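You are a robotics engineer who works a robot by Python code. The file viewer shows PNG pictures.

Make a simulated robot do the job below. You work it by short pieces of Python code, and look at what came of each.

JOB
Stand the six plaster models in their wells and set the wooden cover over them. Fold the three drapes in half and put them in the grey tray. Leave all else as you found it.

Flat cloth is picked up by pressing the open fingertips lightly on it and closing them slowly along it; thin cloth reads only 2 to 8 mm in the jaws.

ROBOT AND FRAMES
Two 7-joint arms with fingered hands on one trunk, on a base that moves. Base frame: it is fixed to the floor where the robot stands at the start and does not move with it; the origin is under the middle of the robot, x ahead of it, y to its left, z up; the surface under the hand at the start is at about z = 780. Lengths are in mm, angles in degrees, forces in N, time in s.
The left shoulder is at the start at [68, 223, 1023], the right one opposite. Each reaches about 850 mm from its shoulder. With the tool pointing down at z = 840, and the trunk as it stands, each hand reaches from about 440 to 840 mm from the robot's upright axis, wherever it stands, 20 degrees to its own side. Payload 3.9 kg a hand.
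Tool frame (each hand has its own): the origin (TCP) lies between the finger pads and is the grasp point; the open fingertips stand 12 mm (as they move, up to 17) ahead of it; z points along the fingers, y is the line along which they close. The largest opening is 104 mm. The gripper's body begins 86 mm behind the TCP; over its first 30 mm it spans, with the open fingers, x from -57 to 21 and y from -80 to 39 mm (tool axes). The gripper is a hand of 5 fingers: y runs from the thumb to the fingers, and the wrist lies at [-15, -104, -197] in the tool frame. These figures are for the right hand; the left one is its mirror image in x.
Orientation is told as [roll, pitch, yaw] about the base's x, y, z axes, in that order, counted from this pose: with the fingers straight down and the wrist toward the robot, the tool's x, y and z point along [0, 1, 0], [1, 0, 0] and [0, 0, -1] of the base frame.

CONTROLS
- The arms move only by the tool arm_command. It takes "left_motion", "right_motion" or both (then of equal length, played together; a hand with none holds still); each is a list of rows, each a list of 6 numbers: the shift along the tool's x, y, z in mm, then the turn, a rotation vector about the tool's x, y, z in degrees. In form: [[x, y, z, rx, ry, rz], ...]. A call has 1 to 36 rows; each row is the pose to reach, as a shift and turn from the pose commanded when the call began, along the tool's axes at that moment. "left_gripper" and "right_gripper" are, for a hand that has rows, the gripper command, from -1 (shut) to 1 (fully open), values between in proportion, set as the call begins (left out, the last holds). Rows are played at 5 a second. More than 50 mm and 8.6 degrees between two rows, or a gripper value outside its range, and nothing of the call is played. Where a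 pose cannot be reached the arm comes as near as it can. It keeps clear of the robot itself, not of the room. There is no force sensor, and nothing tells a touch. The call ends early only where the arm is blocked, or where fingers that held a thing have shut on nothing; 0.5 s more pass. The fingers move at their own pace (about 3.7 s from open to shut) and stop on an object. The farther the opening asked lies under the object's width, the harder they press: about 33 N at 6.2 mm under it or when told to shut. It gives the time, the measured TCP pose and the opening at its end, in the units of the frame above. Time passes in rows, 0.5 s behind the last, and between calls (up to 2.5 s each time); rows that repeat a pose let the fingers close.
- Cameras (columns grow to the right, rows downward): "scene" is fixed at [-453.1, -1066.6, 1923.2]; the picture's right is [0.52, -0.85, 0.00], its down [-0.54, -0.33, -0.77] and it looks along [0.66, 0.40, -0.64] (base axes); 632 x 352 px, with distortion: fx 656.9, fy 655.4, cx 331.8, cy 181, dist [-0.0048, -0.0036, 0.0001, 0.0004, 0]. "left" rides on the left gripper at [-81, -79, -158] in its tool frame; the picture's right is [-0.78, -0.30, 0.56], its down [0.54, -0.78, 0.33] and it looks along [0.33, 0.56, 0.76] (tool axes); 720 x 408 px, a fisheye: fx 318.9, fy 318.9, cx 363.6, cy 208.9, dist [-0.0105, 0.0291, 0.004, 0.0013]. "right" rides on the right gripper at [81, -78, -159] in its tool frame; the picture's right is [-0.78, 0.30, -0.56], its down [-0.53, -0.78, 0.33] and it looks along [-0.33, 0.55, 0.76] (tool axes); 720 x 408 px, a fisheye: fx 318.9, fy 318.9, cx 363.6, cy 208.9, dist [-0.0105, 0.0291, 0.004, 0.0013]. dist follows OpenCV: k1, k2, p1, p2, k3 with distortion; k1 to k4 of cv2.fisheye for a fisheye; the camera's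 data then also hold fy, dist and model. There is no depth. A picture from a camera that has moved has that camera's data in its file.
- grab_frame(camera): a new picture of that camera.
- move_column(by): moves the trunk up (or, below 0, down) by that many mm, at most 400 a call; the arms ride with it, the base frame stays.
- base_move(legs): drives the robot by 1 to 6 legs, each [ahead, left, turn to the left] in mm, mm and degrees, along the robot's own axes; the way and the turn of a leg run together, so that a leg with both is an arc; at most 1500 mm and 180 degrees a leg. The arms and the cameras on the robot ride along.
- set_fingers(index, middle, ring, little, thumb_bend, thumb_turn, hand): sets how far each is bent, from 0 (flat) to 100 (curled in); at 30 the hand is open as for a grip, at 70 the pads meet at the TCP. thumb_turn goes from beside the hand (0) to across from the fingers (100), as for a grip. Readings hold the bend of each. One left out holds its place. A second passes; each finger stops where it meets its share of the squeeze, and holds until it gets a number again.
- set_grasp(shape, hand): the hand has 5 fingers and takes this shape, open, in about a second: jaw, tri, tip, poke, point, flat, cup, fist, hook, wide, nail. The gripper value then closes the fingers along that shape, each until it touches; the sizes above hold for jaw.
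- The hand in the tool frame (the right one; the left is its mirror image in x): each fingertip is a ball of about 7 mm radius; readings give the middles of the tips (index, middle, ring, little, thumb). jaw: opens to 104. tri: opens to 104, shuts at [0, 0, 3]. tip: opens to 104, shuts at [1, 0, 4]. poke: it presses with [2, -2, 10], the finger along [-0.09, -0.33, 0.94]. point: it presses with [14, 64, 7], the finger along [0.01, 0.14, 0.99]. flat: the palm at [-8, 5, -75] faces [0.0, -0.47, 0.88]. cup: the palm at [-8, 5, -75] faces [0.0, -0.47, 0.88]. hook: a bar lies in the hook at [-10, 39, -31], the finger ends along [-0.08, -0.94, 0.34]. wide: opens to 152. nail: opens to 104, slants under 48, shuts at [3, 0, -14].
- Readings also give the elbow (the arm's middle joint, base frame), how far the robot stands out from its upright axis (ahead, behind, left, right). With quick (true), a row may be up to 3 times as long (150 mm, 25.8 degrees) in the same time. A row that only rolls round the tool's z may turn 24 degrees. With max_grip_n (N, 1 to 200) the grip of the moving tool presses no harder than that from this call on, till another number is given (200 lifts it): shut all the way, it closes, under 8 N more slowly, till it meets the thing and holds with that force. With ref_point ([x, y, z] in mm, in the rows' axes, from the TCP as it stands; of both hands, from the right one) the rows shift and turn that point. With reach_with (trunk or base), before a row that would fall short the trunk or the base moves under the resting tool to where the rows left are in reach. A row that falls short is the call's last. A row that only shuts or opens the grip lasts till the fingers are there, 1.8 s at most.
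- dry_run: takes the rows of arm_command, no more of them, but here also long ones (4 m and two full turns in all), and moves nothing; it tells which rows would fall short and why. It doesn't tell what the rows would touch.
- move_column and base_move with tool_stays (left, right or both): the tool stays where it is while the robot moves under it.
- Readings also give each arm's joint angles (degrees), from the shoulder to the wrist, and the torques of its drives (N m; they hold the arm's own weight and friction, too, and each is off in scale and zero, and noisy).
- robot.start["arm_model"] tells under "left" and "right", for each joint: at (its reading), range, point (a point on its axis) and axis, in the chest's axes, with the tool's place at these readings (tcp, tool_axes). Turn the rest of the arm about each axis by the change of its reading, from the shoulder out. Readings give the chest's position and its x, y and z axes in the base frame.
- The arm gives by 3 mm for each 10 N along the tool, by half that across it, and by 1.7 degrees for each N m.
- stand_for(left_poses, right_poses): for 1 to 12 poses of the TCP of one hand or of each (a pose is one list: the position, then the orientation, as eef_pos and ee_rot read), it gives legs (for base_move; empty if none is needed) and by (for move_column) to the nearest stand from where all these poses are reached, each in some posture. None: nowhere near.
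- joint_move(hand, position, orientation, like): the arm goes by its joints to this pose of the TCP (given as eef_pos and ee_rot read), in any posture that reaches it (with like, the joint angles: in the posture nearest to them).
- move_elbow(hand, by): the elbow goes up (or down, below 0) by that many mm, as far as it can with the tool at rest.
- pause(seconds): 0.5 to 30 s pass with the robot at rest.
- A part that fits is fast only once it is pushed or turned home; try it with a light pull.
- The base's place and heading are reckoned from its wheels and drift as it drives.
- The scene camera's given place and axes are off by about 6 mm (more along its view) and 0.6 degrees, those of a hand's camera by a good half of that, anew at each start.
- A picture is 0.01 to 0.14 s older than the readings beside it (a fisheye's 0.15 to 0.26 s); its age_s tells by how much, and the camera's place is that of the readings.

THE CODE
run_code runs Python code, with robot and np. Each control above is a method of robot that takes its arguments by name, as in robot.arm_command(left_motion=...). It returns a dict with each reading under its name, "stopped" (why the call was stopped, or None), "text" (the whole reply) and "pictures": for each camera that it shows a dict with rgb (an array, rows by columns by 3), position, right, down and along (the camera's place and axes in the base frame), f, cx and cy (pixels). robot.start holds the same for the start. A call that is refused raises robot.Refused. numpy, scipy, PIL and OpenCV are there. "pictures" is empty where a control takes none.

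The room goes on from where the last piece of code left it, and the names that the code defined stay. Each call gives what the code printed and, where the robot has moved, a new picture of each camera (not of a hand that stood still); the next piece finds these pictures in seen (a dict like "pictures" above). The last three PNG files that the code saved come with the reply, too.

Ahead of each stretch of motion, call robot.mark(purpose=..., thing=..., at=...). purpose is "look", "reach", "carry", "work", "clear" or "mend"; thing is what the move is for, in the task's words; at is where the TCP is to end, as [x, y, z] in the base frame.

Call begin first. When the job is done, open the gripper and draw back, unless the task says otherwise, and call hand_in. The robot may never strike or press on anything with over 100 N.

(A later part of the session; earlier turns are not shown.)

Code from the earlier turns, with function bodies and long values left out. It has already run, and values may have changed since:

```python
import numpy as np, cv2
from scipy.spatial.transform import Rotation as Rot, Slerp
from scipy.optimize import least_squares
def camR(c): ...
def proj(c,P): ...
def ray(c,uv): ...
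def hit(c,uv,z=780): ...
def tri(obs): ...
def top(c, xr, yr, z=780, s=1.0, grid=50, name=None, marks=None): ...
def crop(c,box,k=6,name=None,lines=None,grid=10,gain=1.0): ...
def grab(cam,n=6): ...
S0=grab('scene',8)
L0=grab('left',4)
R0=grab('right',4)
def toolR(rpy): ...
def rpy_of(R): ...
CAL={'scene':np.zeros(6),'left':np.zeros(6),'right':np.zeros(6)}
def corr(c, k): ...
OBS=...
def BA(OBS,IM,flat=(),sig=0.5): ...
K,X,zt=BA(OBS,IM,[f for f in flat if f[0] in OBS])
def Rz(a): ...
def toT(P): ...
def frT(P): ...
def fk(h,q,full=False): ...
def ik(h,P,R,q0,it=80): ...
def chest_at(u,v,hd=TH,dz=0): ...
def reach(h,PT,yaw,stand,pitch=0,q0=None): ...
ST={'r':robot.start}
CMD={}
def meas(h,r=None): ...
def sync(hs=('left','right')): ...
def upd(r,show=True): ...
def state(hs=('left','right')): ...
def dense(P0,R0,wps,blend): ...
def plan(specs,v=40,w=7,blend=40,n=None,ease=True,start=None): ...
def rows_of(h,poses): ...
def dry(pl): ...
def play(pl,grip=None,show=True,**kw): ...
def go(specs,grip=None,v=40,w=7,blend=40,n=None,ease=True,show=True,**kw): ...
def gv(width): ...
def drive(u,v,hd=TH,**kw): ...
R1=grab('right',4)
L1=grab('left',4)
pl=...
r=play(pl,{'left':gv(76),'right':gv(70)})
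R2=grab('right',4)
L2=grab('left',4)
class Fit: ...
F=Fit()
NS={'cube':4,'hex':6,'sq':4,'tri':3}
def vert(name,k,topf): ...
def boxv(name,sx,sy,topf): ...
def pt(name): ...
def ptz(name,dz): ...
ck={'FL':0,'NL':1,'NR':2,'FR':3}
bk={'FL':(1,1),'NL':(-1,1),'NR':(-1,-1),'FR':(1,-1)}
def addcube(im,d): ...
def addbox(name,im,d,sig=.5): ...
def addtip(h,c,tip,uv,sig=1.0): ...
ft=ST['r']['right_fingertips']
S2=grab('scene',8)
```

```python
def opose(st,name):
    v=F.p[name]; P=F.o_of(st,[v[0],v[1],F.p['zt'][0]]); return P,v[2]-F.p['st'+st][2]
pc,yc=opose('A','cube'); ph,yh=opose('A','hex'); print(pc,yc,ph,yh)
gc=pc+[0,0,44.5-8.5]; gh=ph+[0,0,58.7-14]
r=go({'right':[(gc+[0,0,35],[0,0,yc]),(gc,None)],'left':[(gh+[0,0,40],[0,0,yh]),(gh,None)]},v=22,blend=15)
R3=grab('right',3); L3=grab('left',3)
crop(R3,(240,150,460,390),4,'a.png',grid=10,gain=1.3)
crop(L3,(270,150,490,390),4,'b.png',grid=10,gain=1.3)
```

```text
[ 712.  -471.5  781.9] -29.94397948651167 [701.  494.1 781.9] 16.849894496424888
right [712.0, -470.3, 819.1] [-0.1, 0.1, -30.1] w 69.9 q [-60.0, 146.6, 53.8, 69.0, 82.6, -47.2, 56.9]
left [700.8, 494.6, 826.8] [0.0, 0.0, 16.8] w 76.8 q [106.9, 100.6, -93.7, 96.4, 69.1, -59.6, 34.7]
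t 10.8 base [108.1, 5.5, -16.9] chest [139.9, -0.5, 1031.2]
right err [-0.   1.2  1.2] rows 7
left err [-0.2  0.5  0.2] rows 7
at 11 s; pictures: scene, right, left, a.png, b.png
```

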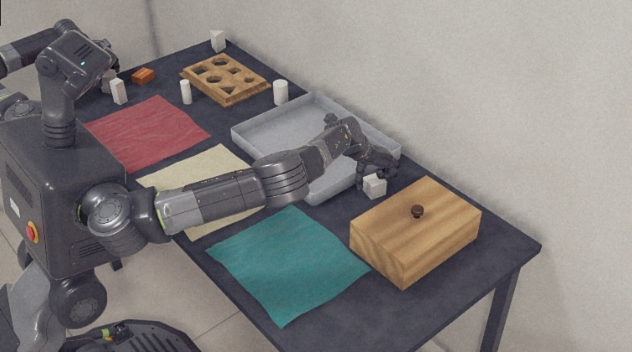

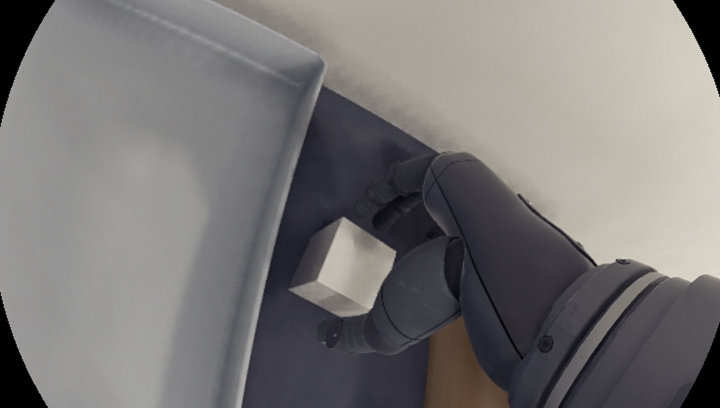

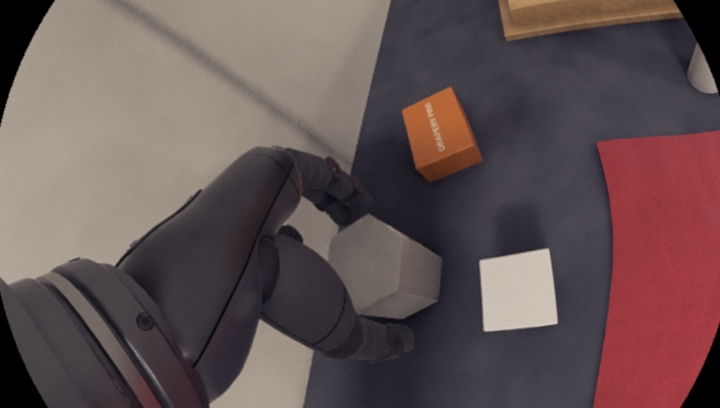

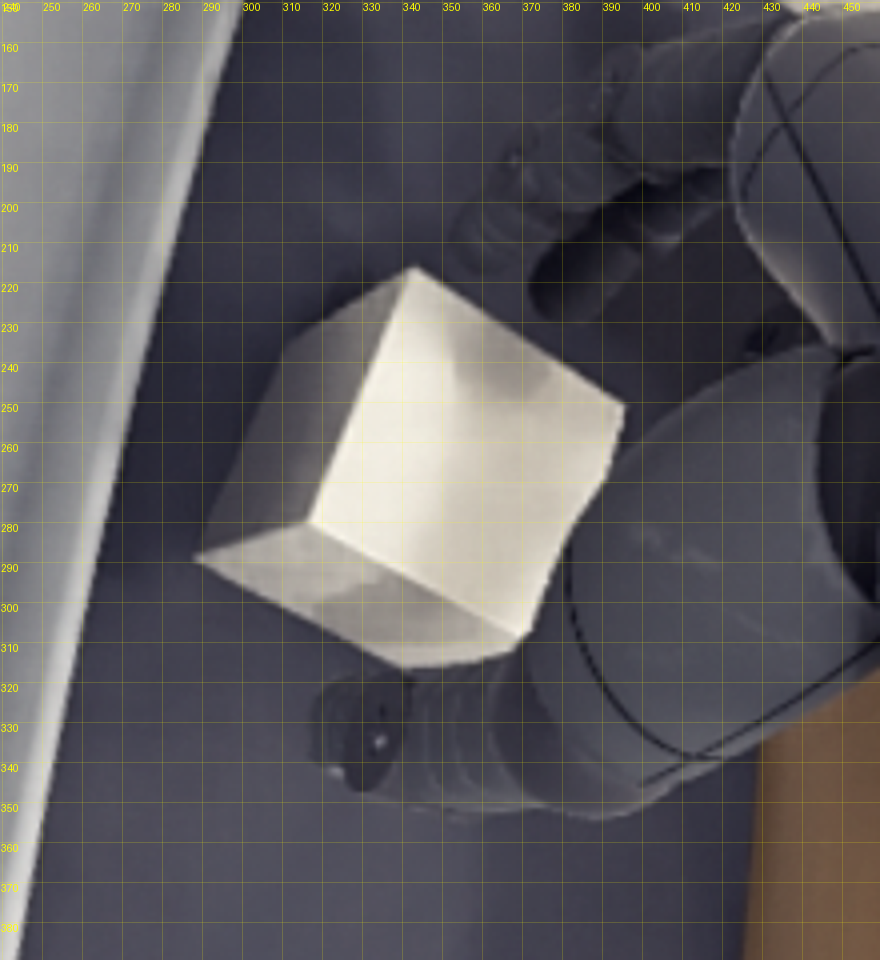

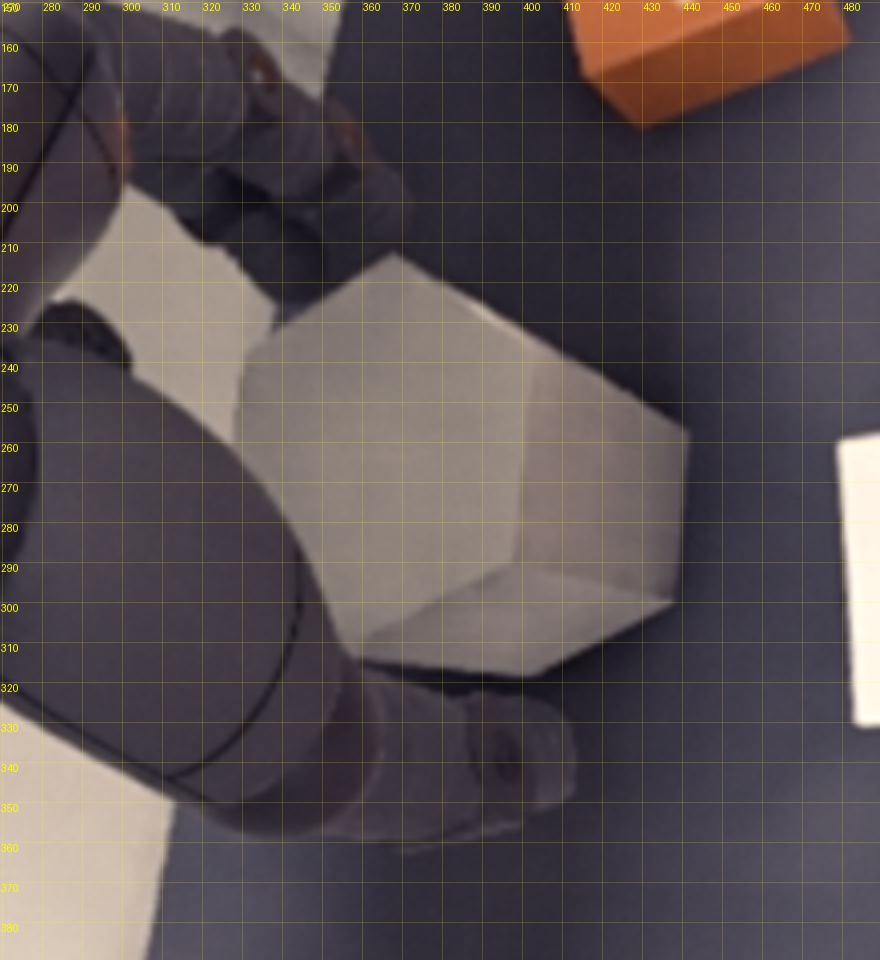

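```python
F.add_im('R3','right',R3,'A'); F.add_im('L3','left',L3,'A')
addcube('R3',dict(TFL=(343,216),TFR=(396,250.8),TNL=(316.3,280),BNL=(287.5,289),BNR=(340.5,316.5),BFL=(311.3,236)))
for k,t,uv in [(5,1,(368,212.5)),(0,1,(331,237.5)),(3,1,(397.5,290.3)),(4,0,(442,257.3)),(3,0,(438,300)),(2,0,(402,318.8))]: F.add('L3',vert('hex',k,t),uv,tag='hex')
for k,uv in [(0,(478.5,259.5)),(1,(483.3,331.3))]: F.add('L3',vert('sq',k,1),uv,tag='sq')
F.solve(); F.show('calleft','calright','zt','stA','cube','hex','sq')
for h,n,im in (('right','cube','R3'),('left','hex','L3')):
    P,R=meas(h); p,y=opose('A',n); print(n,'top centre in tool',R.T@(p+[0,0,F.p[n][4]]-P),y,F.p['im'+im])
```

```text
S0 n 26 rms 0.22 []
L0 n 10 rms 0.17 []
R0 n 15 rms 0.26 []
R2 n 7 rms 0.21 []
R1 n 12 rms 0.21 []
L1 n 10 rms 0.21 []
L2 n 13 rms 0.32 [('sq', [-1.1, -0.1])]
R3 n 6 rms 0.42 [('cubeBFL', [0.3, -1.1])]
L3 n 8 rms 0.22 []
calleft [-0.01, -0.02, -0.09, -0.96, 1.16, 3.53] +- [0.13, 0.16, 0.11, 0.81, 0.72, 1.54]
calright [-0.09, -0.05, 0.16, 3.92, -0.49, -3.01] +- [0.13, 0.12, 0.1, 0.7, 0.68, 1.35]
zt [779.79] +- [1.47]
stA [-0.59, 0.02, 0.17] +- [1.07, 1.22, 0.11]
cube [713.12, -469.93, -29.69, 44.86, 44.87] +- [1.25, 1.03, 0.26, 0.25, 0.38]
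hex [699.24, 496.48, 16.82, 51.72, 58.47] +- [2.12, 1.44, 0.3, 0.37, 0.57]
sq [664.79, 413.05, -4.97, 30.3, 74.49] +- [1.95, 1.37, 0.41, 0.33, 1.21]
cube top centre in tool [-1.2  1.  -5.6] -29.86580404280697 [-0.  -0.   0.   0.7 -0.3 -0.2]
hex top centre in tool [ -0.1   0.5 -11.5] 16.64547138986345 [-0.   0.  -0.  -1.1 -0.1 -0.5]
at 11 s; pictures: none, as the robot has not moved
```

```python
def hold(hs,grip,n=1,d=None,**kw):
    pl={h:[(CMD[h][0]+(np.array(d[h]) if d and h in d else 0),CMD[h][1])]*n for h in hs}
    return play(pl,grip,**kw)
r=hold(['right','left'],{'right':-1,'left':-1},n=2,d={'right':[0.5,-0.5,-2.2],'left':[0,0,-2]},max_grip_n=16)
print(r['text'])
```

```text
right [712.2, -470.4, 817.1] [0.0, 0.1, -30.1] w 51.7 q [-59.9, 146.5, 53.7, 69.1, 82.5, -47.1, 57.1]
left [701.0, 494.6, 825.3] [0.0, 0.0, 16.8] w 58.9 q [109.7, 100.7, -95.9, 96.5, 68.7, -60.1, 34.4]
t 11.7 base [108.1, 5.5, -16.9] chest [140.3, -0.7, 1029.9]
right err [-0.3  1.6  1.4] rows 2
left err [-0.   0.5  0.7] rows 2
time_s: 11.7
left_eef_pos: [701.0, 494.6, 825.3]
left_ee_rot: [0.0, 0.0, 16.8]
left_width: 58.9
left_shape: tri
left_bend: [45.0, 49.0, 95.0, 96.0, 48.0, 100.0]
left_fingertips: [[-8.6, 38.9, 4.0], [8.5, 33.8, 4.0], [25.0, -8.1, -55.4], [36.3, -7.7, -62.9], [0.0, -34.8, 3.2]]
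left_joint angles: [109.7, 100.7, -95.9, 96.5, 68.7, -60.1, 34.4]
left_joint torques: [3.09, -2.47, 7.22, 0.35, -0.25, 0.53, 0.11]
left_elbow: [295.0, 524.0, 1015.0]
right_eef_pos: [712.2, -470.4, 817.1]
right_ee_rot: [0.0, 0.1, -30.1]
right_width: 51.7
right_shape: tri
right_bend: [50.0, 52.0, 95.0, 96.0, 49.0, 100.0]
right_fingertips: [[7.8, 33.0, 3.8], [-9.2, 30.5, 4.0], [-24.8, -6.8, -55.2], [-37.1, -8.3, -60.6], [-0.5, -34.1, 3.6]]
right_joint angles: [-59.9, 146.5, 53.7, 69.1, 82.5, -47.1, 57.1]
right_joint torques: [18.35, 2.62, 5.42, -3.77, -0.49, 0.43, 0.05]
right_elbow: [323.0, -465.0, 1099.0]
left joints allow a turn about the tool's z of: [110.0, -150.0]
right joints allow a turn about the tool's z of: [10.0, -50.0]
trunk travel left (down, up): [-151.0, 240.0]
robot x, y, heading: [108.1, 5.5, -16.9]
stands out: [780.0, 430.0, 700.0, 470.0]
chest position: [140.3, -0.7, 1029.9]
chest axes: [[0.9365, -0.2829, -0.207], [0.2889, 0.9574, -0.0013], [0.1985, -0.0586, 0.9783]]
at 12 s; pictures: scene, right, left
```

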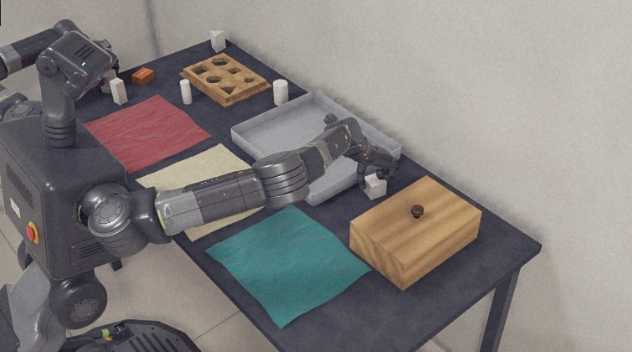

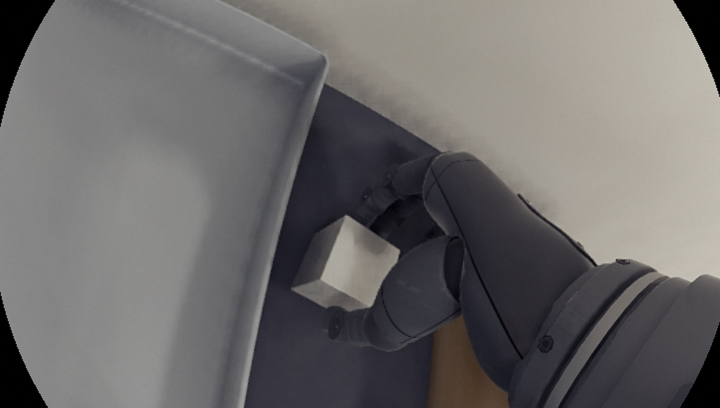

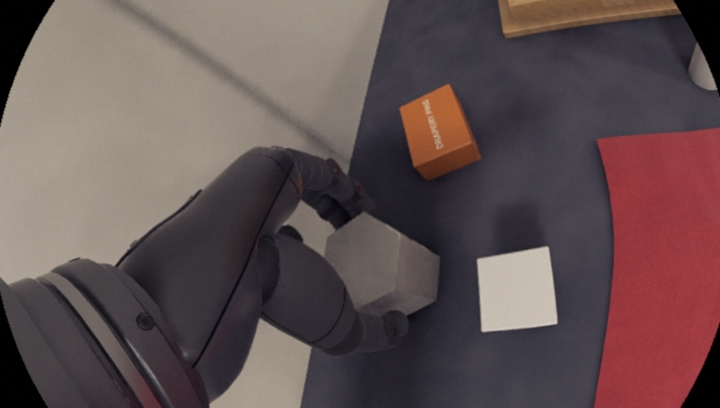

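```python
robot.mark(purpose='carry',thing='plaster cube and hexagonal prism to the well block',at=[910,298,830])
r=go({'right':[(CMD['right'][0]+[0,0,130],None)],'left':[(CMD['left'][0]+[0,0,110],None)]},v=25)
print(r['left_fingertips'],r['right_fingertips'])
R4=grab('right',3); L4=grab('left',3)
crop(R4,(260,170,440,360),6,'a.png',grid=10,gain=1.3)
crop(L4,(290,170,470,360),6,'b.png',grid=10,gain=1.3)
```

```text
right [712.3, -470.7, 947.6] [0.0, 0.1, -30.1] w 38.8 q [-52.2, 146.6, 63.4, 63.9, 89.0, -61.7, 45.3]
left [701.3, 494.2, 934.7] [0.1, 0.0, 16.8] w 0.0 q [114.6, 96.8, -81.1, 92.9, 71.9, -78.9, 27.8]
t 14.2 base [108.1, 5.5, -16.9] chest [140.1, -0.6, 1030.9]
right err [-0.2  1.3  1.9] rows 8
left err [0.3 0.1 0.1] rows 8
[[-8.6, 3.9, 4.4], [7.6, 3.5, 5.5], [25.0, -8.1, -55.4], [36.3, -7.7, -62.9], [-0.3, -6.6, 3.2]] [[8.5, 26.1, 4.2], [-7.7, 25.7, 2.9], [-25.7, -3.7, -66.3], [-36.9, -5.6, -69.9], [0.5, -29.6, 3.1]]
at 14 s; pictures: scene, right, left, a.png, b.png
```

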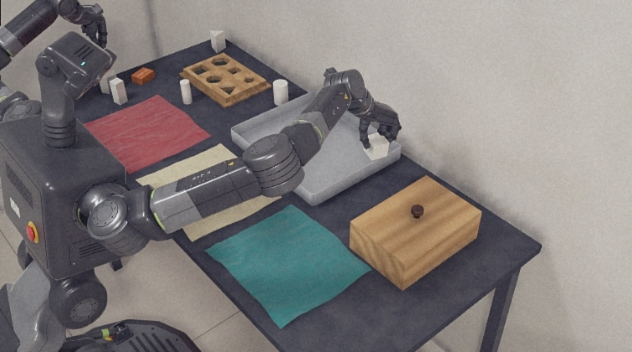

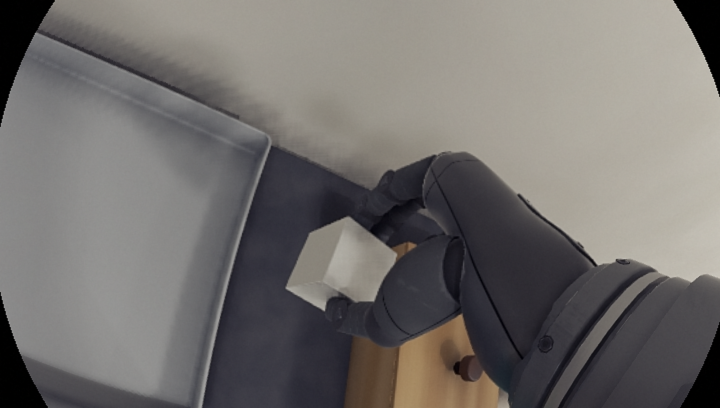

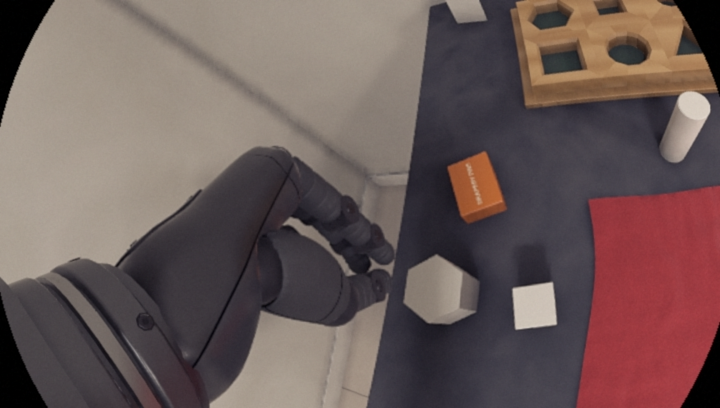

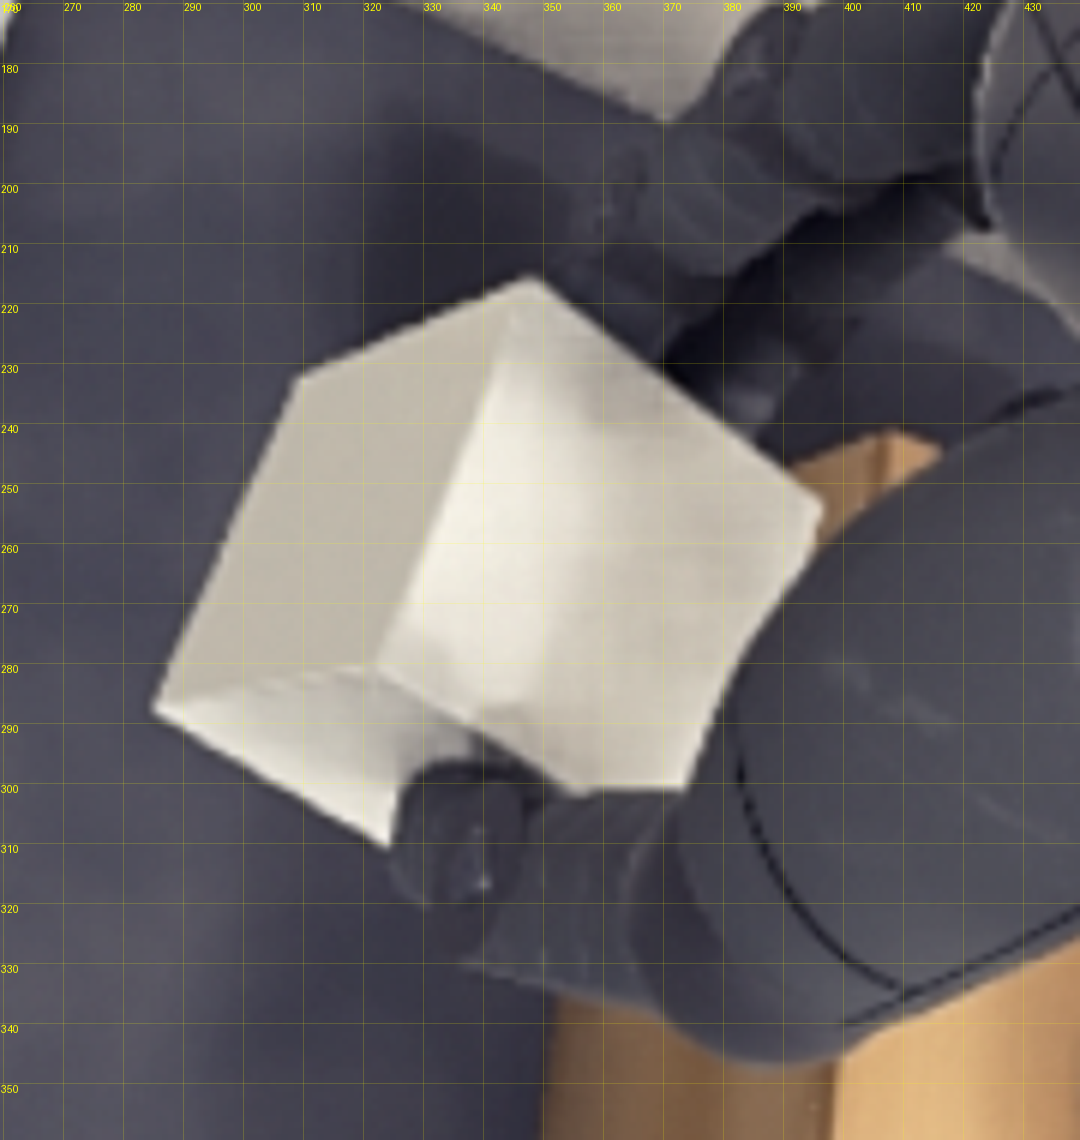

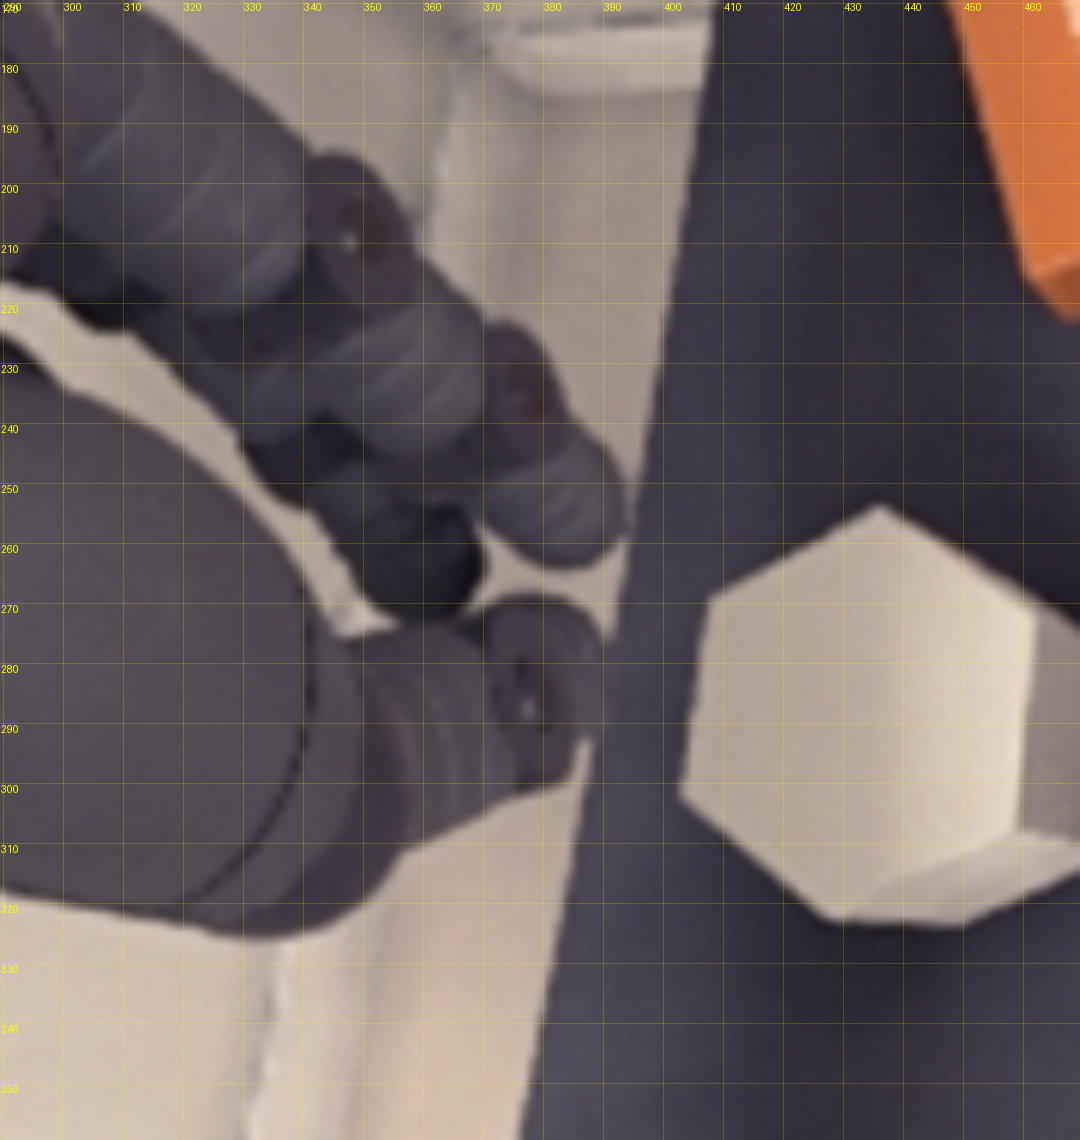

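```python
def toolcam(h,c,r=None):
    P,R=meas(h,r); o=corr(c,F.p['cal'+h]); o['position']=R.T@(o['position']-P)
    for k in ('right','down','along'): o[k]=R.T@o[k]
    return o
TC={'right':toolcam('right',R4),'left':toolcam('left',L4)}
def tcam(h,c): o=dict(TC[h]); o['rgb']=c['rgb']; return o
# object frame: x = face normal towards the fingers, y = to the left, z up, origin at top centre. In tool axes: x->y, y->x, z->-z
OT=np.array([[0,1,0],[1,0,0],[0,0,-1]],float)
def overt(name,k,topf):
    n=NS[name]; w,h=F.p[name][3:5]; r=w/2/np.cos(np.pi/n); t=np.radians(180/n+360*k/n); return np.array([r*np.cos(t),r*np.sin(t),0 if topf else -h])
def inhand(h,name,pts,z0=-8,sz=10):
    V=np.array([overt(name,k,t) for k,t,uv in pts]); UV=np.array([uv for k,t,uv in pts])
    def T(x): return OT@Rot.from_rotvec(np.radians(x[3:])).as_matrix(),x[:3]
    def res(x):
        R,t=T(x); return np.r_[((proj(TC[h],V@R.T+t)-UV)/.4).ravel(),(x[2]-z0)/sz,x[3:]/15]
    o=least_squares(res,[0,0,z0,0,0,0]); sd=np.sqrt(np.diag(np.linalg.inv(o.jac.T@o.jac)))
    R,t=T(o.x); print(name,'top centre in tool',t,'rot (about fwd,left,up)',o.x[3:],'sd',sd,'bottom',R@[0,0,-F.p[name][4]]+t,'res',np.round(o.fun[:-4]*.4,1))
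    return R,t
HC=inhand('right','cube',[(0,1,(347.8,215)),(3,1,(397,254)),(1,1,(322,280.7)),(1,0,(284.7,287.7)),(0,0,(309,232.5))],z0=-3)
F.add_im('L4','left',L4,'A')
hv=lambda n,topf:[vert(n,k%NS[n],topf)(F.p) for k in range(NS[n]+1)]
crop(F.cam('L4'),(380,230,580,350),7,'a.png',lines=[hv('hex',1),hv('hex',0),hv('sq',1)],grid=10)
```

```text
cube top centre in tool [-1.7 -0.4 -7.9] rot (about fwd,left,up) [ 6.5  1.4 -0.3] sd [0.3 0.3 0.7 0.3 0.3 0.3] bottom [ 3.4 -1.5 36.6] res [ 0.3  0.4 -0.1 -0.5 -0.1 -0.1 -0.4  0.2  0.3  0.1]
at 14 s; pictures: a.png
```

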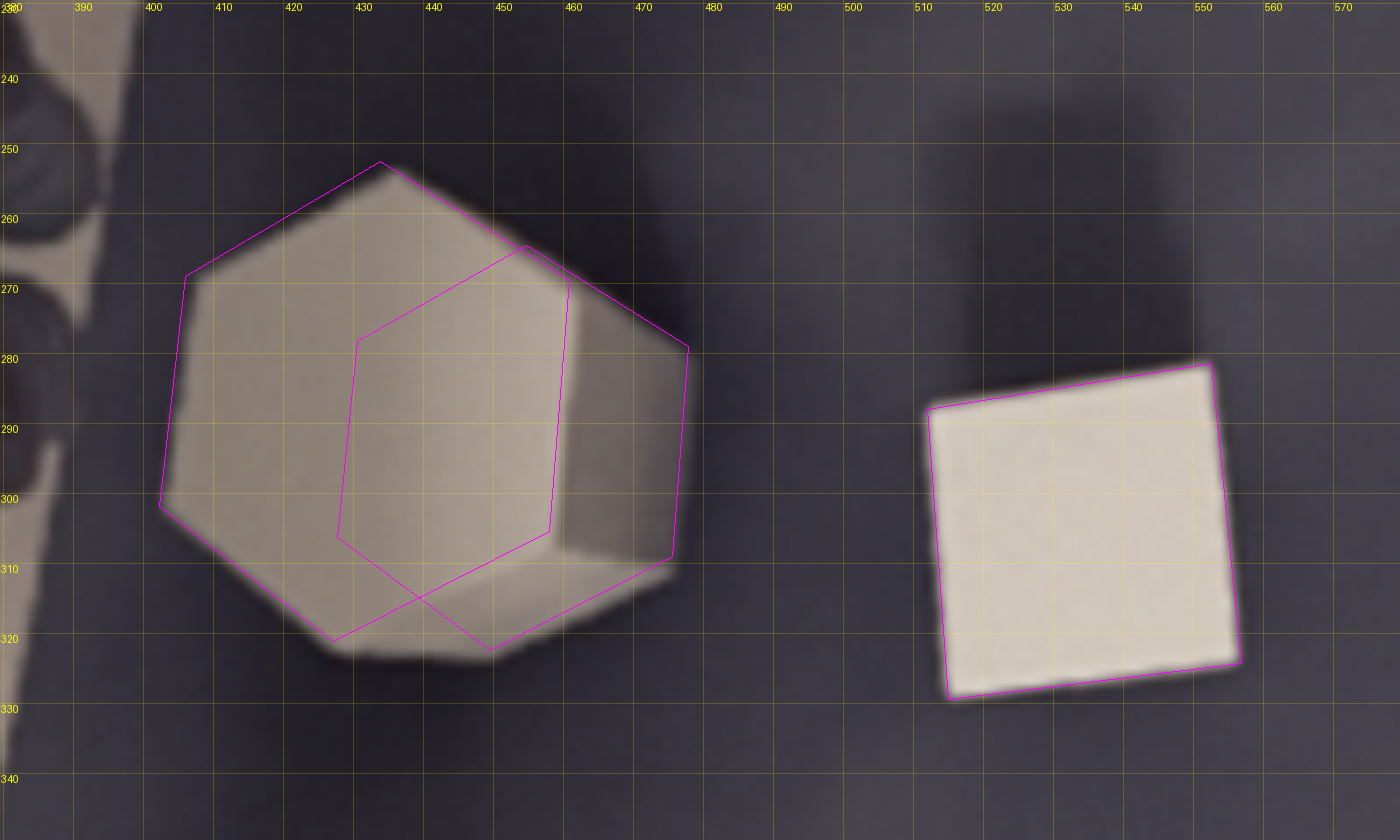

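```python
S=F.cam('S0'); cs=toT(S['position'])
for n,uv in [('NL left',(72,141)),('NL left',(81,172)),('NL right',(88.3,152)),('NL right',(103,204)),('FR left',(494.5,288)),('FR left',(481,350)),('FR mid',(511,275)),('FR right',(519,271)),('FR right',(497,350))]:
    r=toT(ray(S,uv)[0]); 
    print(n,[np.round(cs+r*(u-cs[0])/r[0])[:2].tolist() for u in ((360,380,400,420) if n[:2]=='NL' else (910,930,950,970))])
crop(S2,(0,230,260,352),6,'a.png',grid=10,gain=1.6)
def armpts(h,q):
    r=ST['r']; cr=np.array(r['chest axes']).T; p,R,pts,_=fk(h,q,True); return cr@p+r['chest position'],cr@R,pts@cr.T+r['chest position']
def ikw(h,P,R,q0):
    r=ST['r']; cr=np.array(r['chest axes']).T; return ik(h,cr.T@(np.array(P)-r['chest position']),cr.T@R,q0)
def rel(a,l,z):
    x,y,h=ST['r']['robot x, y, heading']; return np.array([x,y,0])+Rz(h)@[a,l,z]
q0=np.array(ST['r']['right_joint angles'])
qa,e=ikw('right',rel(430,-400,990),toolR([0,0,-17]),[10,110,10,111,103,-72,20]); print(qa,e)
qb,e=ikw('right',rel(580,-50,970),toolR([0,0,-17]),[88,15,-65,85,42,-88,65]); print(qb,e)
for A,B in ((q0,qb),(qa,qb)):
  for t in np.linspace(0,1,7):
    p,R,_=armpts('right',A+(B-A)*t); print(toT(p),rpy_of(R))
```

```text
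NL left [[360.0, 676.0], [380.0, 752.0], [400.0, 828.0], [420.0, 903.0]]
NL left [[360.0, 684.0], [380.0, 760.0], [400.0, 836.0], [420.0, 912.0]]
NL right [[360.0, 537.0], [380.0, 607.0], [400.0, 677.0], [420.0, 747.0]]
NL right [[360.0, 544.0], [380.0, 615.0], [400.0, 685.0], [420.0, 755.0]]
FR left [[910.0, -598.0], [930.0, -588.0], [950.0, -577.0], [970.0, -566.0]]
FR left [[910.0, -605.0], [930.0, -594.0], [950.0, -583.0], [970.0, -573.0]]
FR mid [[910.0, -632.0], [930.0, -622.0], [950.0, -612.0], [970.0, -602.0]]
FR right [[910.0, -649.0], [930.0, -640.0], [950.0, -630.0], [970.0, -620.0]]
FR right [[910.0, -650.0], [930.0, -640.0], [950.0, -631.0], [970.0, -621.0]]
[ 33.7 101.    3.3 117.5  94.1 -74.4  29. ] 0.07028807857951776
[  98.8   20.   -59.4   94.9   52.9 -104.6   59.9] 0.0051365583268473515
[ 817.5 -240.2  949.4] [ -0.2   0.  -30.2]
[ 710.6 -507.5 1037.9] [ -2.8  -6.5 -56.7]
[ 574.  -635.9  973.3] [  3.1   1.6 -75.4]
[ 550.1 -594.4  838.1] [  9.2  17.1 -76.6]
[ 630.5 -423.6  780.9] [ 15.8  25.8 -59.7]
[ 699.6 -204.3  849. ] [ 15.7  18.8 -36.3]
[681.9 -12.2 970. ] [  0.  -0. -17.]
[ 532.5 -362.4  990. ] [ -0.   0. -17.]
[ 557.1 -364.1  953.3] [  9.4   1.5 -22.6]
[ 593.2 -329.9  921.5] [ 15.8   4.7 -24. ]
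[ 632.2 -266.2  906.3] [ 18.2   7.5 -22.5]
[ 663.8 -184.2  911.7] [ 16.    8.4 -19.9]
[681.  -96.3 934.8] [  9.6   6.3 -17.9]
[681.9 -12.2 970. ] [  0.  -0. -17.]
at 14 s; pictures: a.png
```

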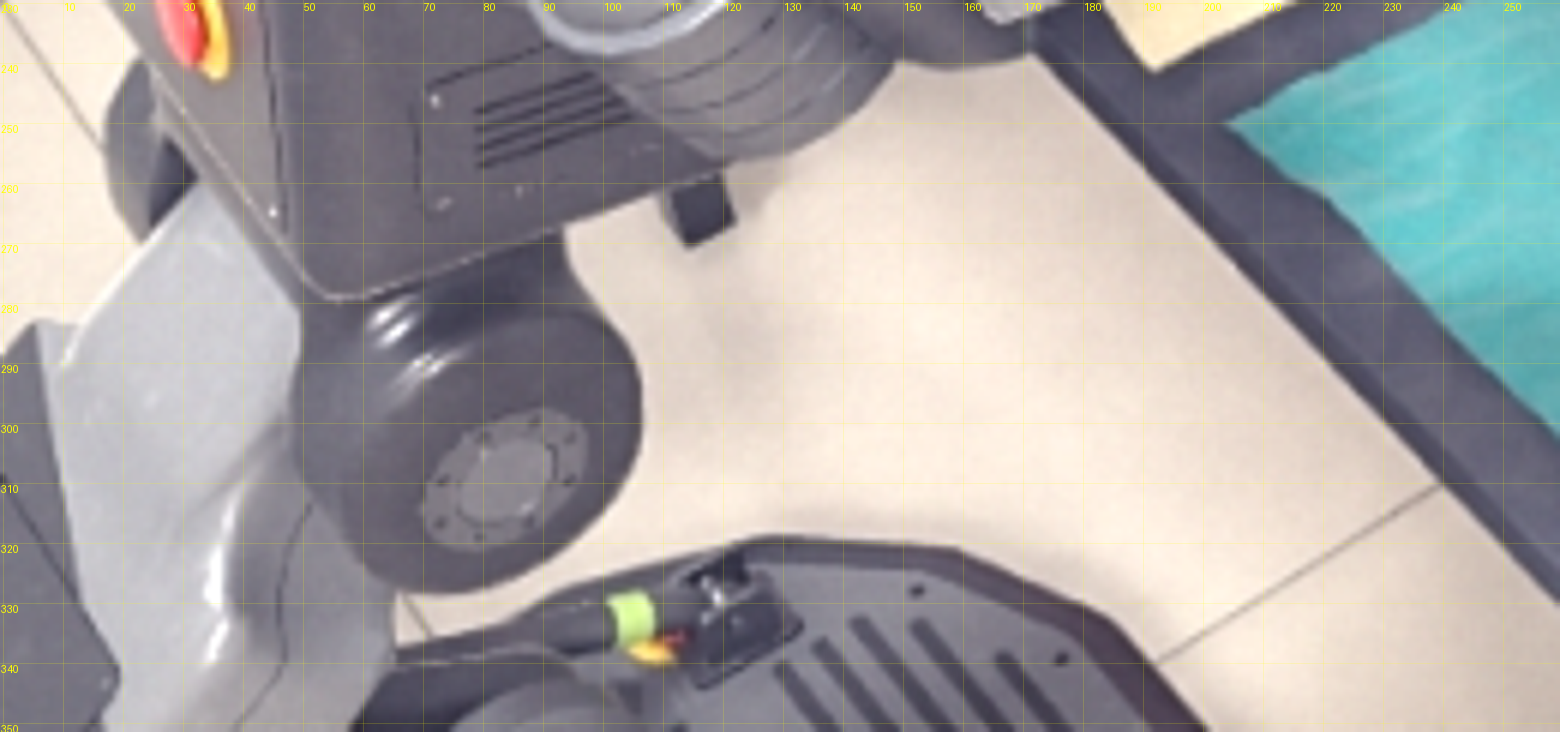

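```python
print('leg foot',toT(hit(S,(114.5,270.5),0)[0]),toT(hit(S,(122,266),0)[0]))
for z in (180,230,280):
    print(z,[np.round(toT(hit(S,uv,z)[0])[:2]-[101.8,36.9]).tolist() for uv in [(90,327),(127,319),(159,321),(185,332),(200,350)]])
def dry2(h,wps):
    poses=[(np.array(p,float),toolR(R) if np.ndim(R)==1 else R) for p,R in wps]
    return robot.dry_run(**{h+'_motion':rows_of(h,poses)})['text']
for mid in [(430,-400,990),(380,-450,990),(450,-300,980)]:
    print(mid,dry2('right',[(rel(*mid),[0,0,-17]),(rel(470,-150,970),[0,0,-17]),(rel(600,100,950),[0,0,-17]),(rel(613,151,850),[0,0,-17])]).split('\n')[:-1])
print(dry2('right',[(rel(600,100,950),[0,0,-17]),(rel(613,151,850),[0,0,-17])]))
```

```text
leg foot [373.6 699.2   0. ] [406.8 701.7   0. ]
180 [[52.0, 315.0], [158.0, 267.0], [234.0, 191.0], [275.0, 98.0], [275.0, 7.0]]
230 [[44.0, 272.0], [147.0, 225.0], [221.0, 152.0], [261.0, 61.0], [260.0, -27.0]]
280 [[36.0, 229.0], [136.0, 183.0], [207.0, 112.0], [246.0, 24.0], [246.0, -61.0]]
(430, -400, 990) ['right hand would fall short: row 3, 4 (row 3: joint 2 at its end (1 is at the shoulder); short by 199.0 mm and 0.0 degrees; another posture of the arm reaches the last pose; with reach_with the robot looks for a place from which the rows are in reach)']
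(380, -450, 990) ['right hand would fall short: row 3, 4 (row 3: joint 2 at its end (1 is at the shoulder); short by 199.0 mm and 0.0 degrees; another posture of the arm reaches the last pose; with reach_with the robot looks for a place from which the rows are in reach)']
(450, -300, 980) ['right hand would fall short: row 3, 4 (row 3: joint 2 at its end (1 is at the shoulder); short by 199.0 mm and 0.0 degrees; another posture of the arm reaches the last pose; with reach_with the robot looks for a place from which the rows are in reach)']
right hand would fall short: row 1, 2 (row 1: joint 2 at its end (1 is at the shoulder); short by 325.0 mm and 11.0 degrees; another posture of the arm reaches the last pose; with reach_with the robot looks for a place from which the rows are in reach)
right fingertips at the last pose, as now bent (base frame): [[766.0, -26.0, 847.0], [761.0, -43.0, 848.0], [728.0, -50.0, 917.0], [722.0, -61.0, 921.0], [711.0, -19.0, 848.0]]
at 14 s; pictures: scene
```

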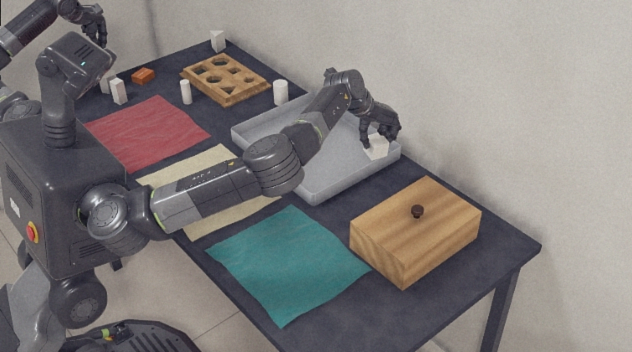

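```python
cL=F.cam('L4'); uv=np.array([(396,171),(197,283),(161,508),(340,655),(556,548),(578,298)])/7+[380,230]-.5
V=F.o_of('A',hit(cL,uv,F.p['zt'][0]+F.p['hex'][4])); ph=V.mean(0)
d=V[0]-V[1]+V[4]-V[3]; yh=np.degrees(np.arctan2(d[1],d[0]))+90; print(ph,yh)
gh=ph-[0,0,15]
robot.mark(purpose='mend',thing='hexagonal prism (first grip missed it)',at=gh.round().tolist())
pl=plan({'right':[(rel(560,-350,1000),[0,0,-22]),(rel(430,-400,1010),[0,0,-17])]},n=19,blend=80)
a=plan({'left':[(gh+[0,0,42],[0,0,yh])]},n=14)['left']
b=plan({'left':[(gh,None)]},n=5,start={'left':a[-1]})['left']
pl['left']=a+b
r=play(pl,{'left':gv(72)})
```

```text
[699.8 493.8 838.3] 15.855727900699193
right [402.9, -501.2, 1010.9] [0.0, -0.1, -17.3] w 38.0 q [-17.9, 94.1, 64.8, 115.9, 90.3, -87.5, 30.1]
left [700.0, 493.9, 823.9] [0.1, 0.2, 15.7] w 71.1 q [107.7, 100.5, -94.8, 95.9, 69.8, -59.1, 33.1]
t 19.3 base [108.1, 5.5, -16.9] chest [138.5, -1.1, 1030.4]
right err [-0.3  1.   0.9] rows 19
left err [0.2 0.1 0.6] rows 19
at 19 s; pictures: scene, right, left
```

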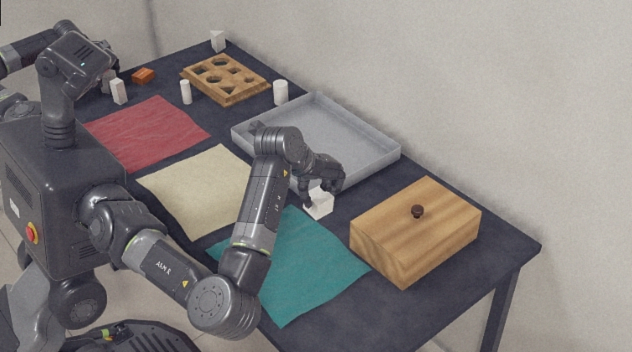

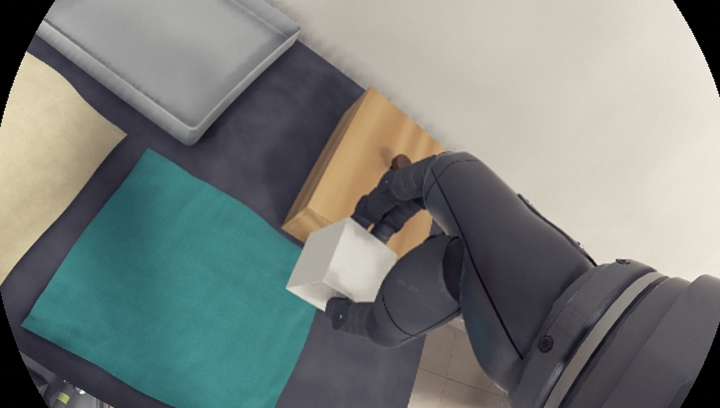

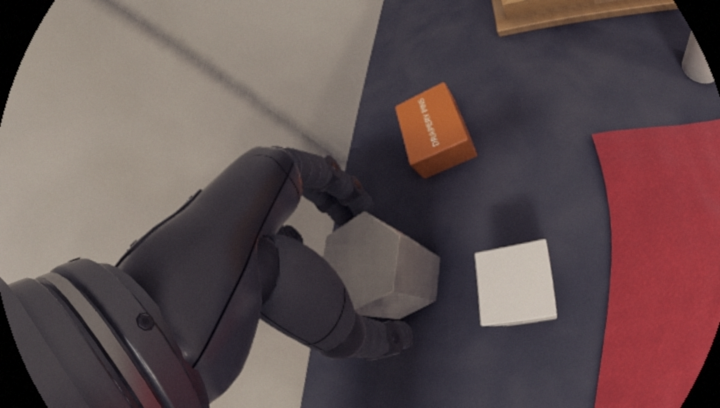

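```python
def close(hs,n=20,g=-1,rows=1):
    a={}
    for h in hs: a[h+'_motion']=[[0]*6]*rows; a[h+'_gripper']=g
    if n: a['max_grip_n']=n
    r=upd(robot.arm_command(**a),hs)
    for h in hs: print(h,'tips',[r[h+'_fingertips'][i] for i in (0,1,4)])
    return r
r=close(['left'],20)
if 40<r['left_width']<52.5:
    robot.mark(purpose='carry',thing='hexagonal prism and cube to the well block',at=[986,275,840])
    r=go({'left':[(CMD['left'][0]+[0,0,70],None),(CMD['left'][0]+[0,0,135],None)]},v=28)
    L5=grab('left',3); crop(L5,(290,170,470,360),6,'b.png',grid=10,gain=1.3)
```

```text
left [699.9, 494.2, 823.7] [0.1, 0.2, 15.8] w 42.9 q [107.7, 100.5, -94.8, 95.9, 69.8, -59.1, 33.1]
t 21.2 base [108.1, 5.5, -16.9] chest [138.6, -1.0, 1030.4]
left tips [[-8.6, 28.7, 4.3], [8.7, 29.3, 2.7], [0.5, -31.5, 2.8]]
left [699.5, 494.6, 958.8] [0.0, 0.2, 15.7] w 42.6 q [113.6, 95.1, -75.8, 90.7, 72.8, -82.7, 25.0]
t 23.1 base [108.1, 5.5, -16.9] chest [138.7, -1.0, 1030.4]
left err [-0.3  0.8  0.5] rows 7
at 23 s; pictures: scene, left, b.png
```

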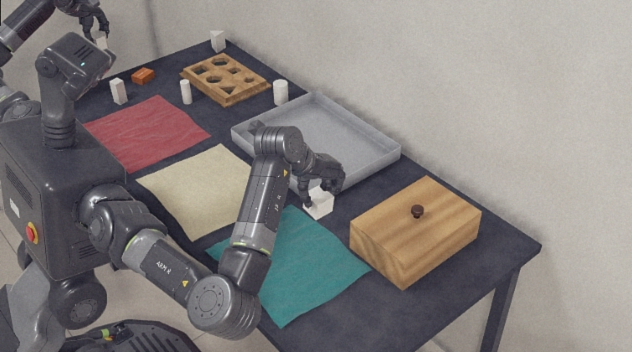

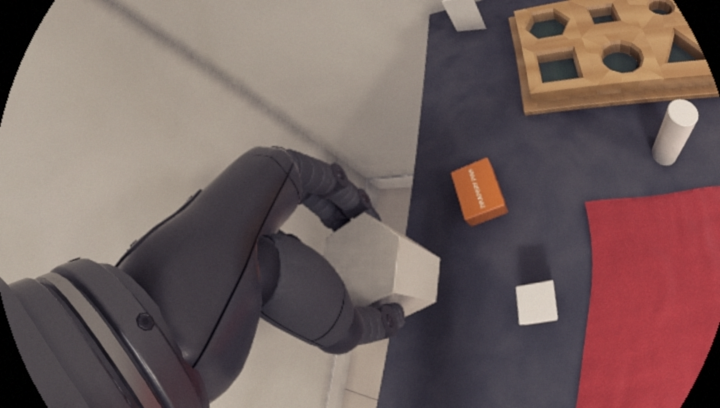

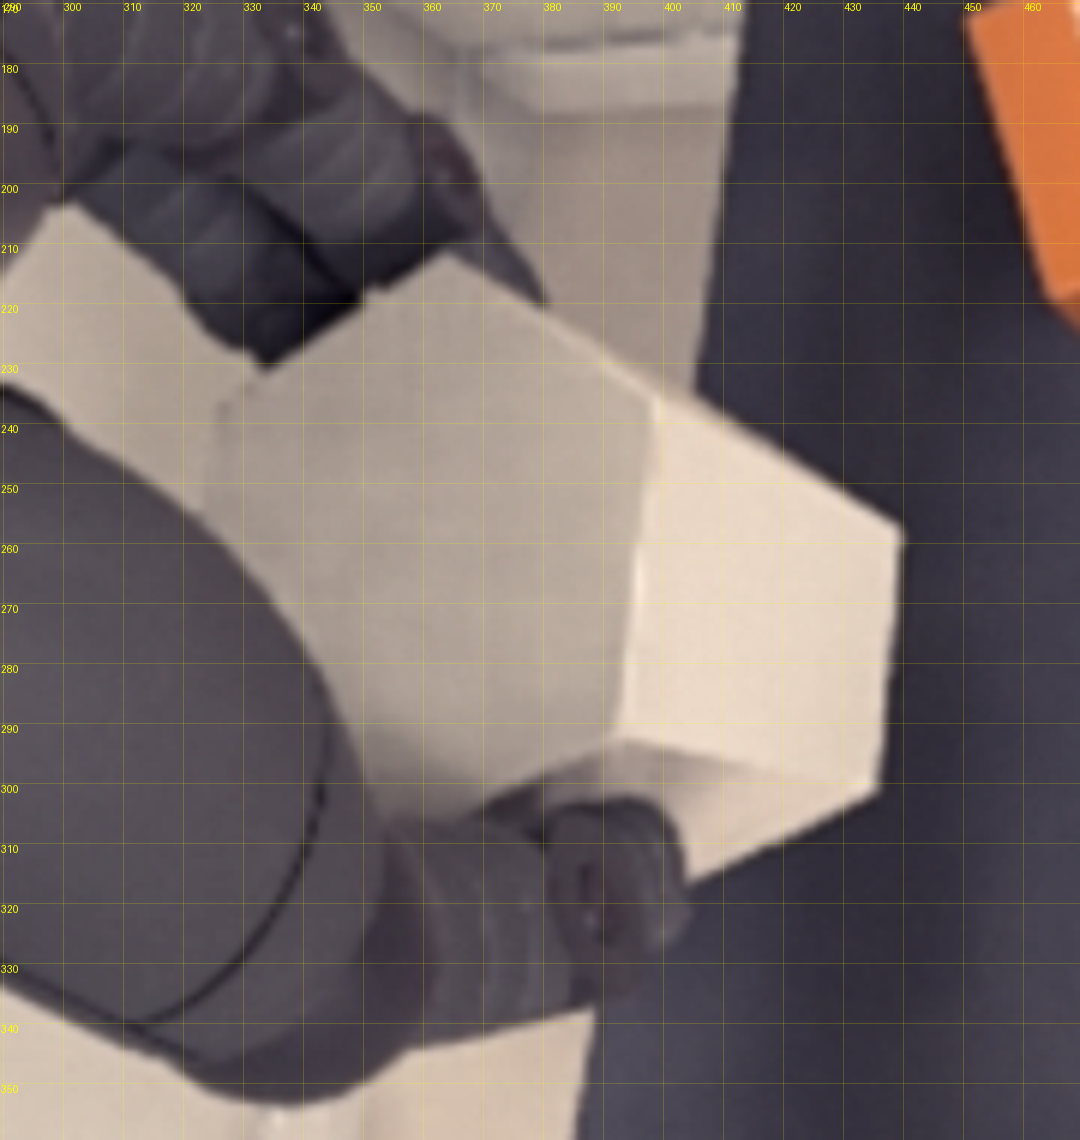

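```python
r=go({'left':[(rel(660,175,950),[0,0,-17])]},v=42)
qb,e=ikw('right',rel(570,-120,990),toolR([0,0,-17]),[88,15,-65,85,42,-88,65]); print(qb,e)
try:
    r=upd(robot.joint_move(hand='right',position=rel(570,-120,990).round(1).tolist(),orientation=[0,0,-17],like=qb.round(1).tolist())); sync(['right'])
except robot.Refused as ex: print('refused',ex)
```

```text
left [790.2, -17.2, 951.1] [-0.4, -0.1, -16.8] w 42.2 q [113.3, 35.6, -85.0, 82.6, 70.6, -77.2, 48.4]
t 27.1 base [108.1, 5.5, -16.9] chest [139.6, -3.0, 1030.8]
left err [-0.3  1.7  1.1] rows 15
[  99.2   29.8  -55.6  100.1   57.7 -105.6   55.5] 0.07649805225756387
refused it found no way there; nothing moved
at 27 s; pictures: scene, left
```

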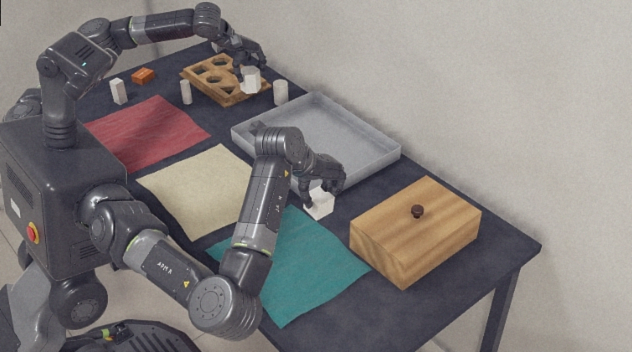

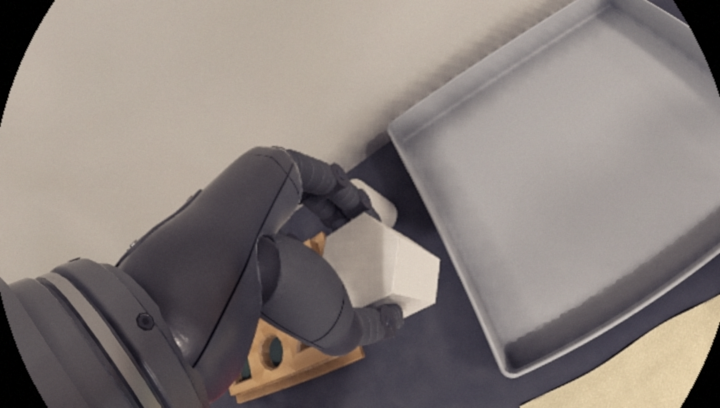

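```python
q0=np.array(ST['r']['right_joint angles']); p0=armpts('right',q0)[0]
for tgt in [(470,-330,1000),(480,-280,1000),(500,-230,990),(520,-200,960),(540,-160,940),(520,-200,1020)]:
  for q1 in (60,80,100):
    qb,e=ikw('right',rel(*tgt),toolR([0,0,-17]),[q1,55,30-q1,110,65,-95,50])
    PP=[armpts('right',q0+(qb-q0)*t) for t in np.linspace(0,1,15)]; P=np.array([x[0] for x in PP]); d=P[-1]-P[0]; d/=np.linalg.norm(d)
    dev=np.linalg.norm((P-P[0])-np.outer((P-P[0])@d,d),axis=1).max(); tilt=max(np.degrees(np.arccos(min(1,-x[1][2,2]))) for x in PP)
    print(tgt,qb,'dev %.0f sink %.0f tilt %.0f'%(dev,min(P[0,2],P[-1,2])-P[:,2].min(),tilt),'elbow z',PP[-1][2][3][2].round())
```

```text
(470, -330, 1000) [  79.4   61.7  -24.1  116.9   71.8 -108.9   37.3] dev 46 sink 32 tilt 8 elbow z 979.0
(470, -330, 1000) [  89.5   68.6  -38.9  116.9   77.1 -100.5   39.7] dev 38 sink 25 tilt 8 elbow z 1011.0
(470, -330, 1000) [105.4  73.2 -58.8 116.9  81.3 -93.2  41.1] dev 32 sink 22 tilt 8 elbow z 1041.0
(480, -280, 1000) [  88.1   56.9  -35.6  118.1   71.  -108.7   45.7] dev 54 sink 43 tilt 11 elbow z 995.0
(480, -280, 1000) [  92.6   59.9  -42.   118.1   73.5 -104.9   46.9] dev 50 sink 40 tilt 11 elbow z 1010.0
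(480, -280, 1000) [106.4  65.1 -59.8 118.1  78.5 -96.4  49.1] dev 43 sink 34 tilt 12 elbow z 1046.0
(500, -230, 990) [  91.8   49.5  -43.3  116.8   66.9 -108.5   51.5] dev 72 sink 53 tilt 15 elbow z 999.0
(500, -230, 990) [  93.8   50.8  -46.1  116.8   68.2 -106.7   52.3] dev 69 sink 51 tilt 15 elbow z 1007.0
(500, -230, 990) [106.   56.1 -62.2 116.9  74.1 -97.6  55.5] dev 60 sink 42 tilt 16 elbow z 1048.0
(520, -200, 960) [  89.4   45.1  -47.2  115.7   61.2 -106.    53.8] dev 91 sink 48 tilt 17 elbow z 985.0
(520, -200, 960) [  91.3   46.3  -49.9  115.7   62.5 -104.3   54.7] dev 88 sink 46 tilt 17 elbow z 993.0
(520, -200, 960) [103.1  51.2 -65.3 115.7  68.7 -95.3  58.9] dev 75 sink 36 tilt 18 elbow z 1037.0
(540, -160, 940) [  83.8   34.7  -44.1  112.3   51.1 -109.7   52.5] dev 120 sink 61 tilt 19 elbow z 952.0
(540, -160, 940) [  90.7   39.5  -53.7  112.3   57.2 -103.4   57.3] dev 107 sink 50 tilt 20 elbow z 985.0
(540, -160, 940) [101.7  44.1 -68.1 112.3  64.  -94.6  62.3] dev 92 sink 38 tilt 21 elbow z 1031.0
(520, -200, 1020) [ 103.    45.   -53.3  109.8   69.4 -106.6   53.9] dev 74 sink 70 tilt 20 elbow z 1041.0
(520, -200, 1020) [  99.3   42.7  -47.9  109.8   66.5 -110.1   52.4] dev 78 sink 74 tilt 20 elbow z 1026.0
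(520, -200, 1020) [ 109.8   47.9  -62.4  109.8   73.5 -101.    55.9] dev 68 sink 64 tilt 21 elbow z 1065.0
at 27 s; pictures: none, as the robot has not moved
```

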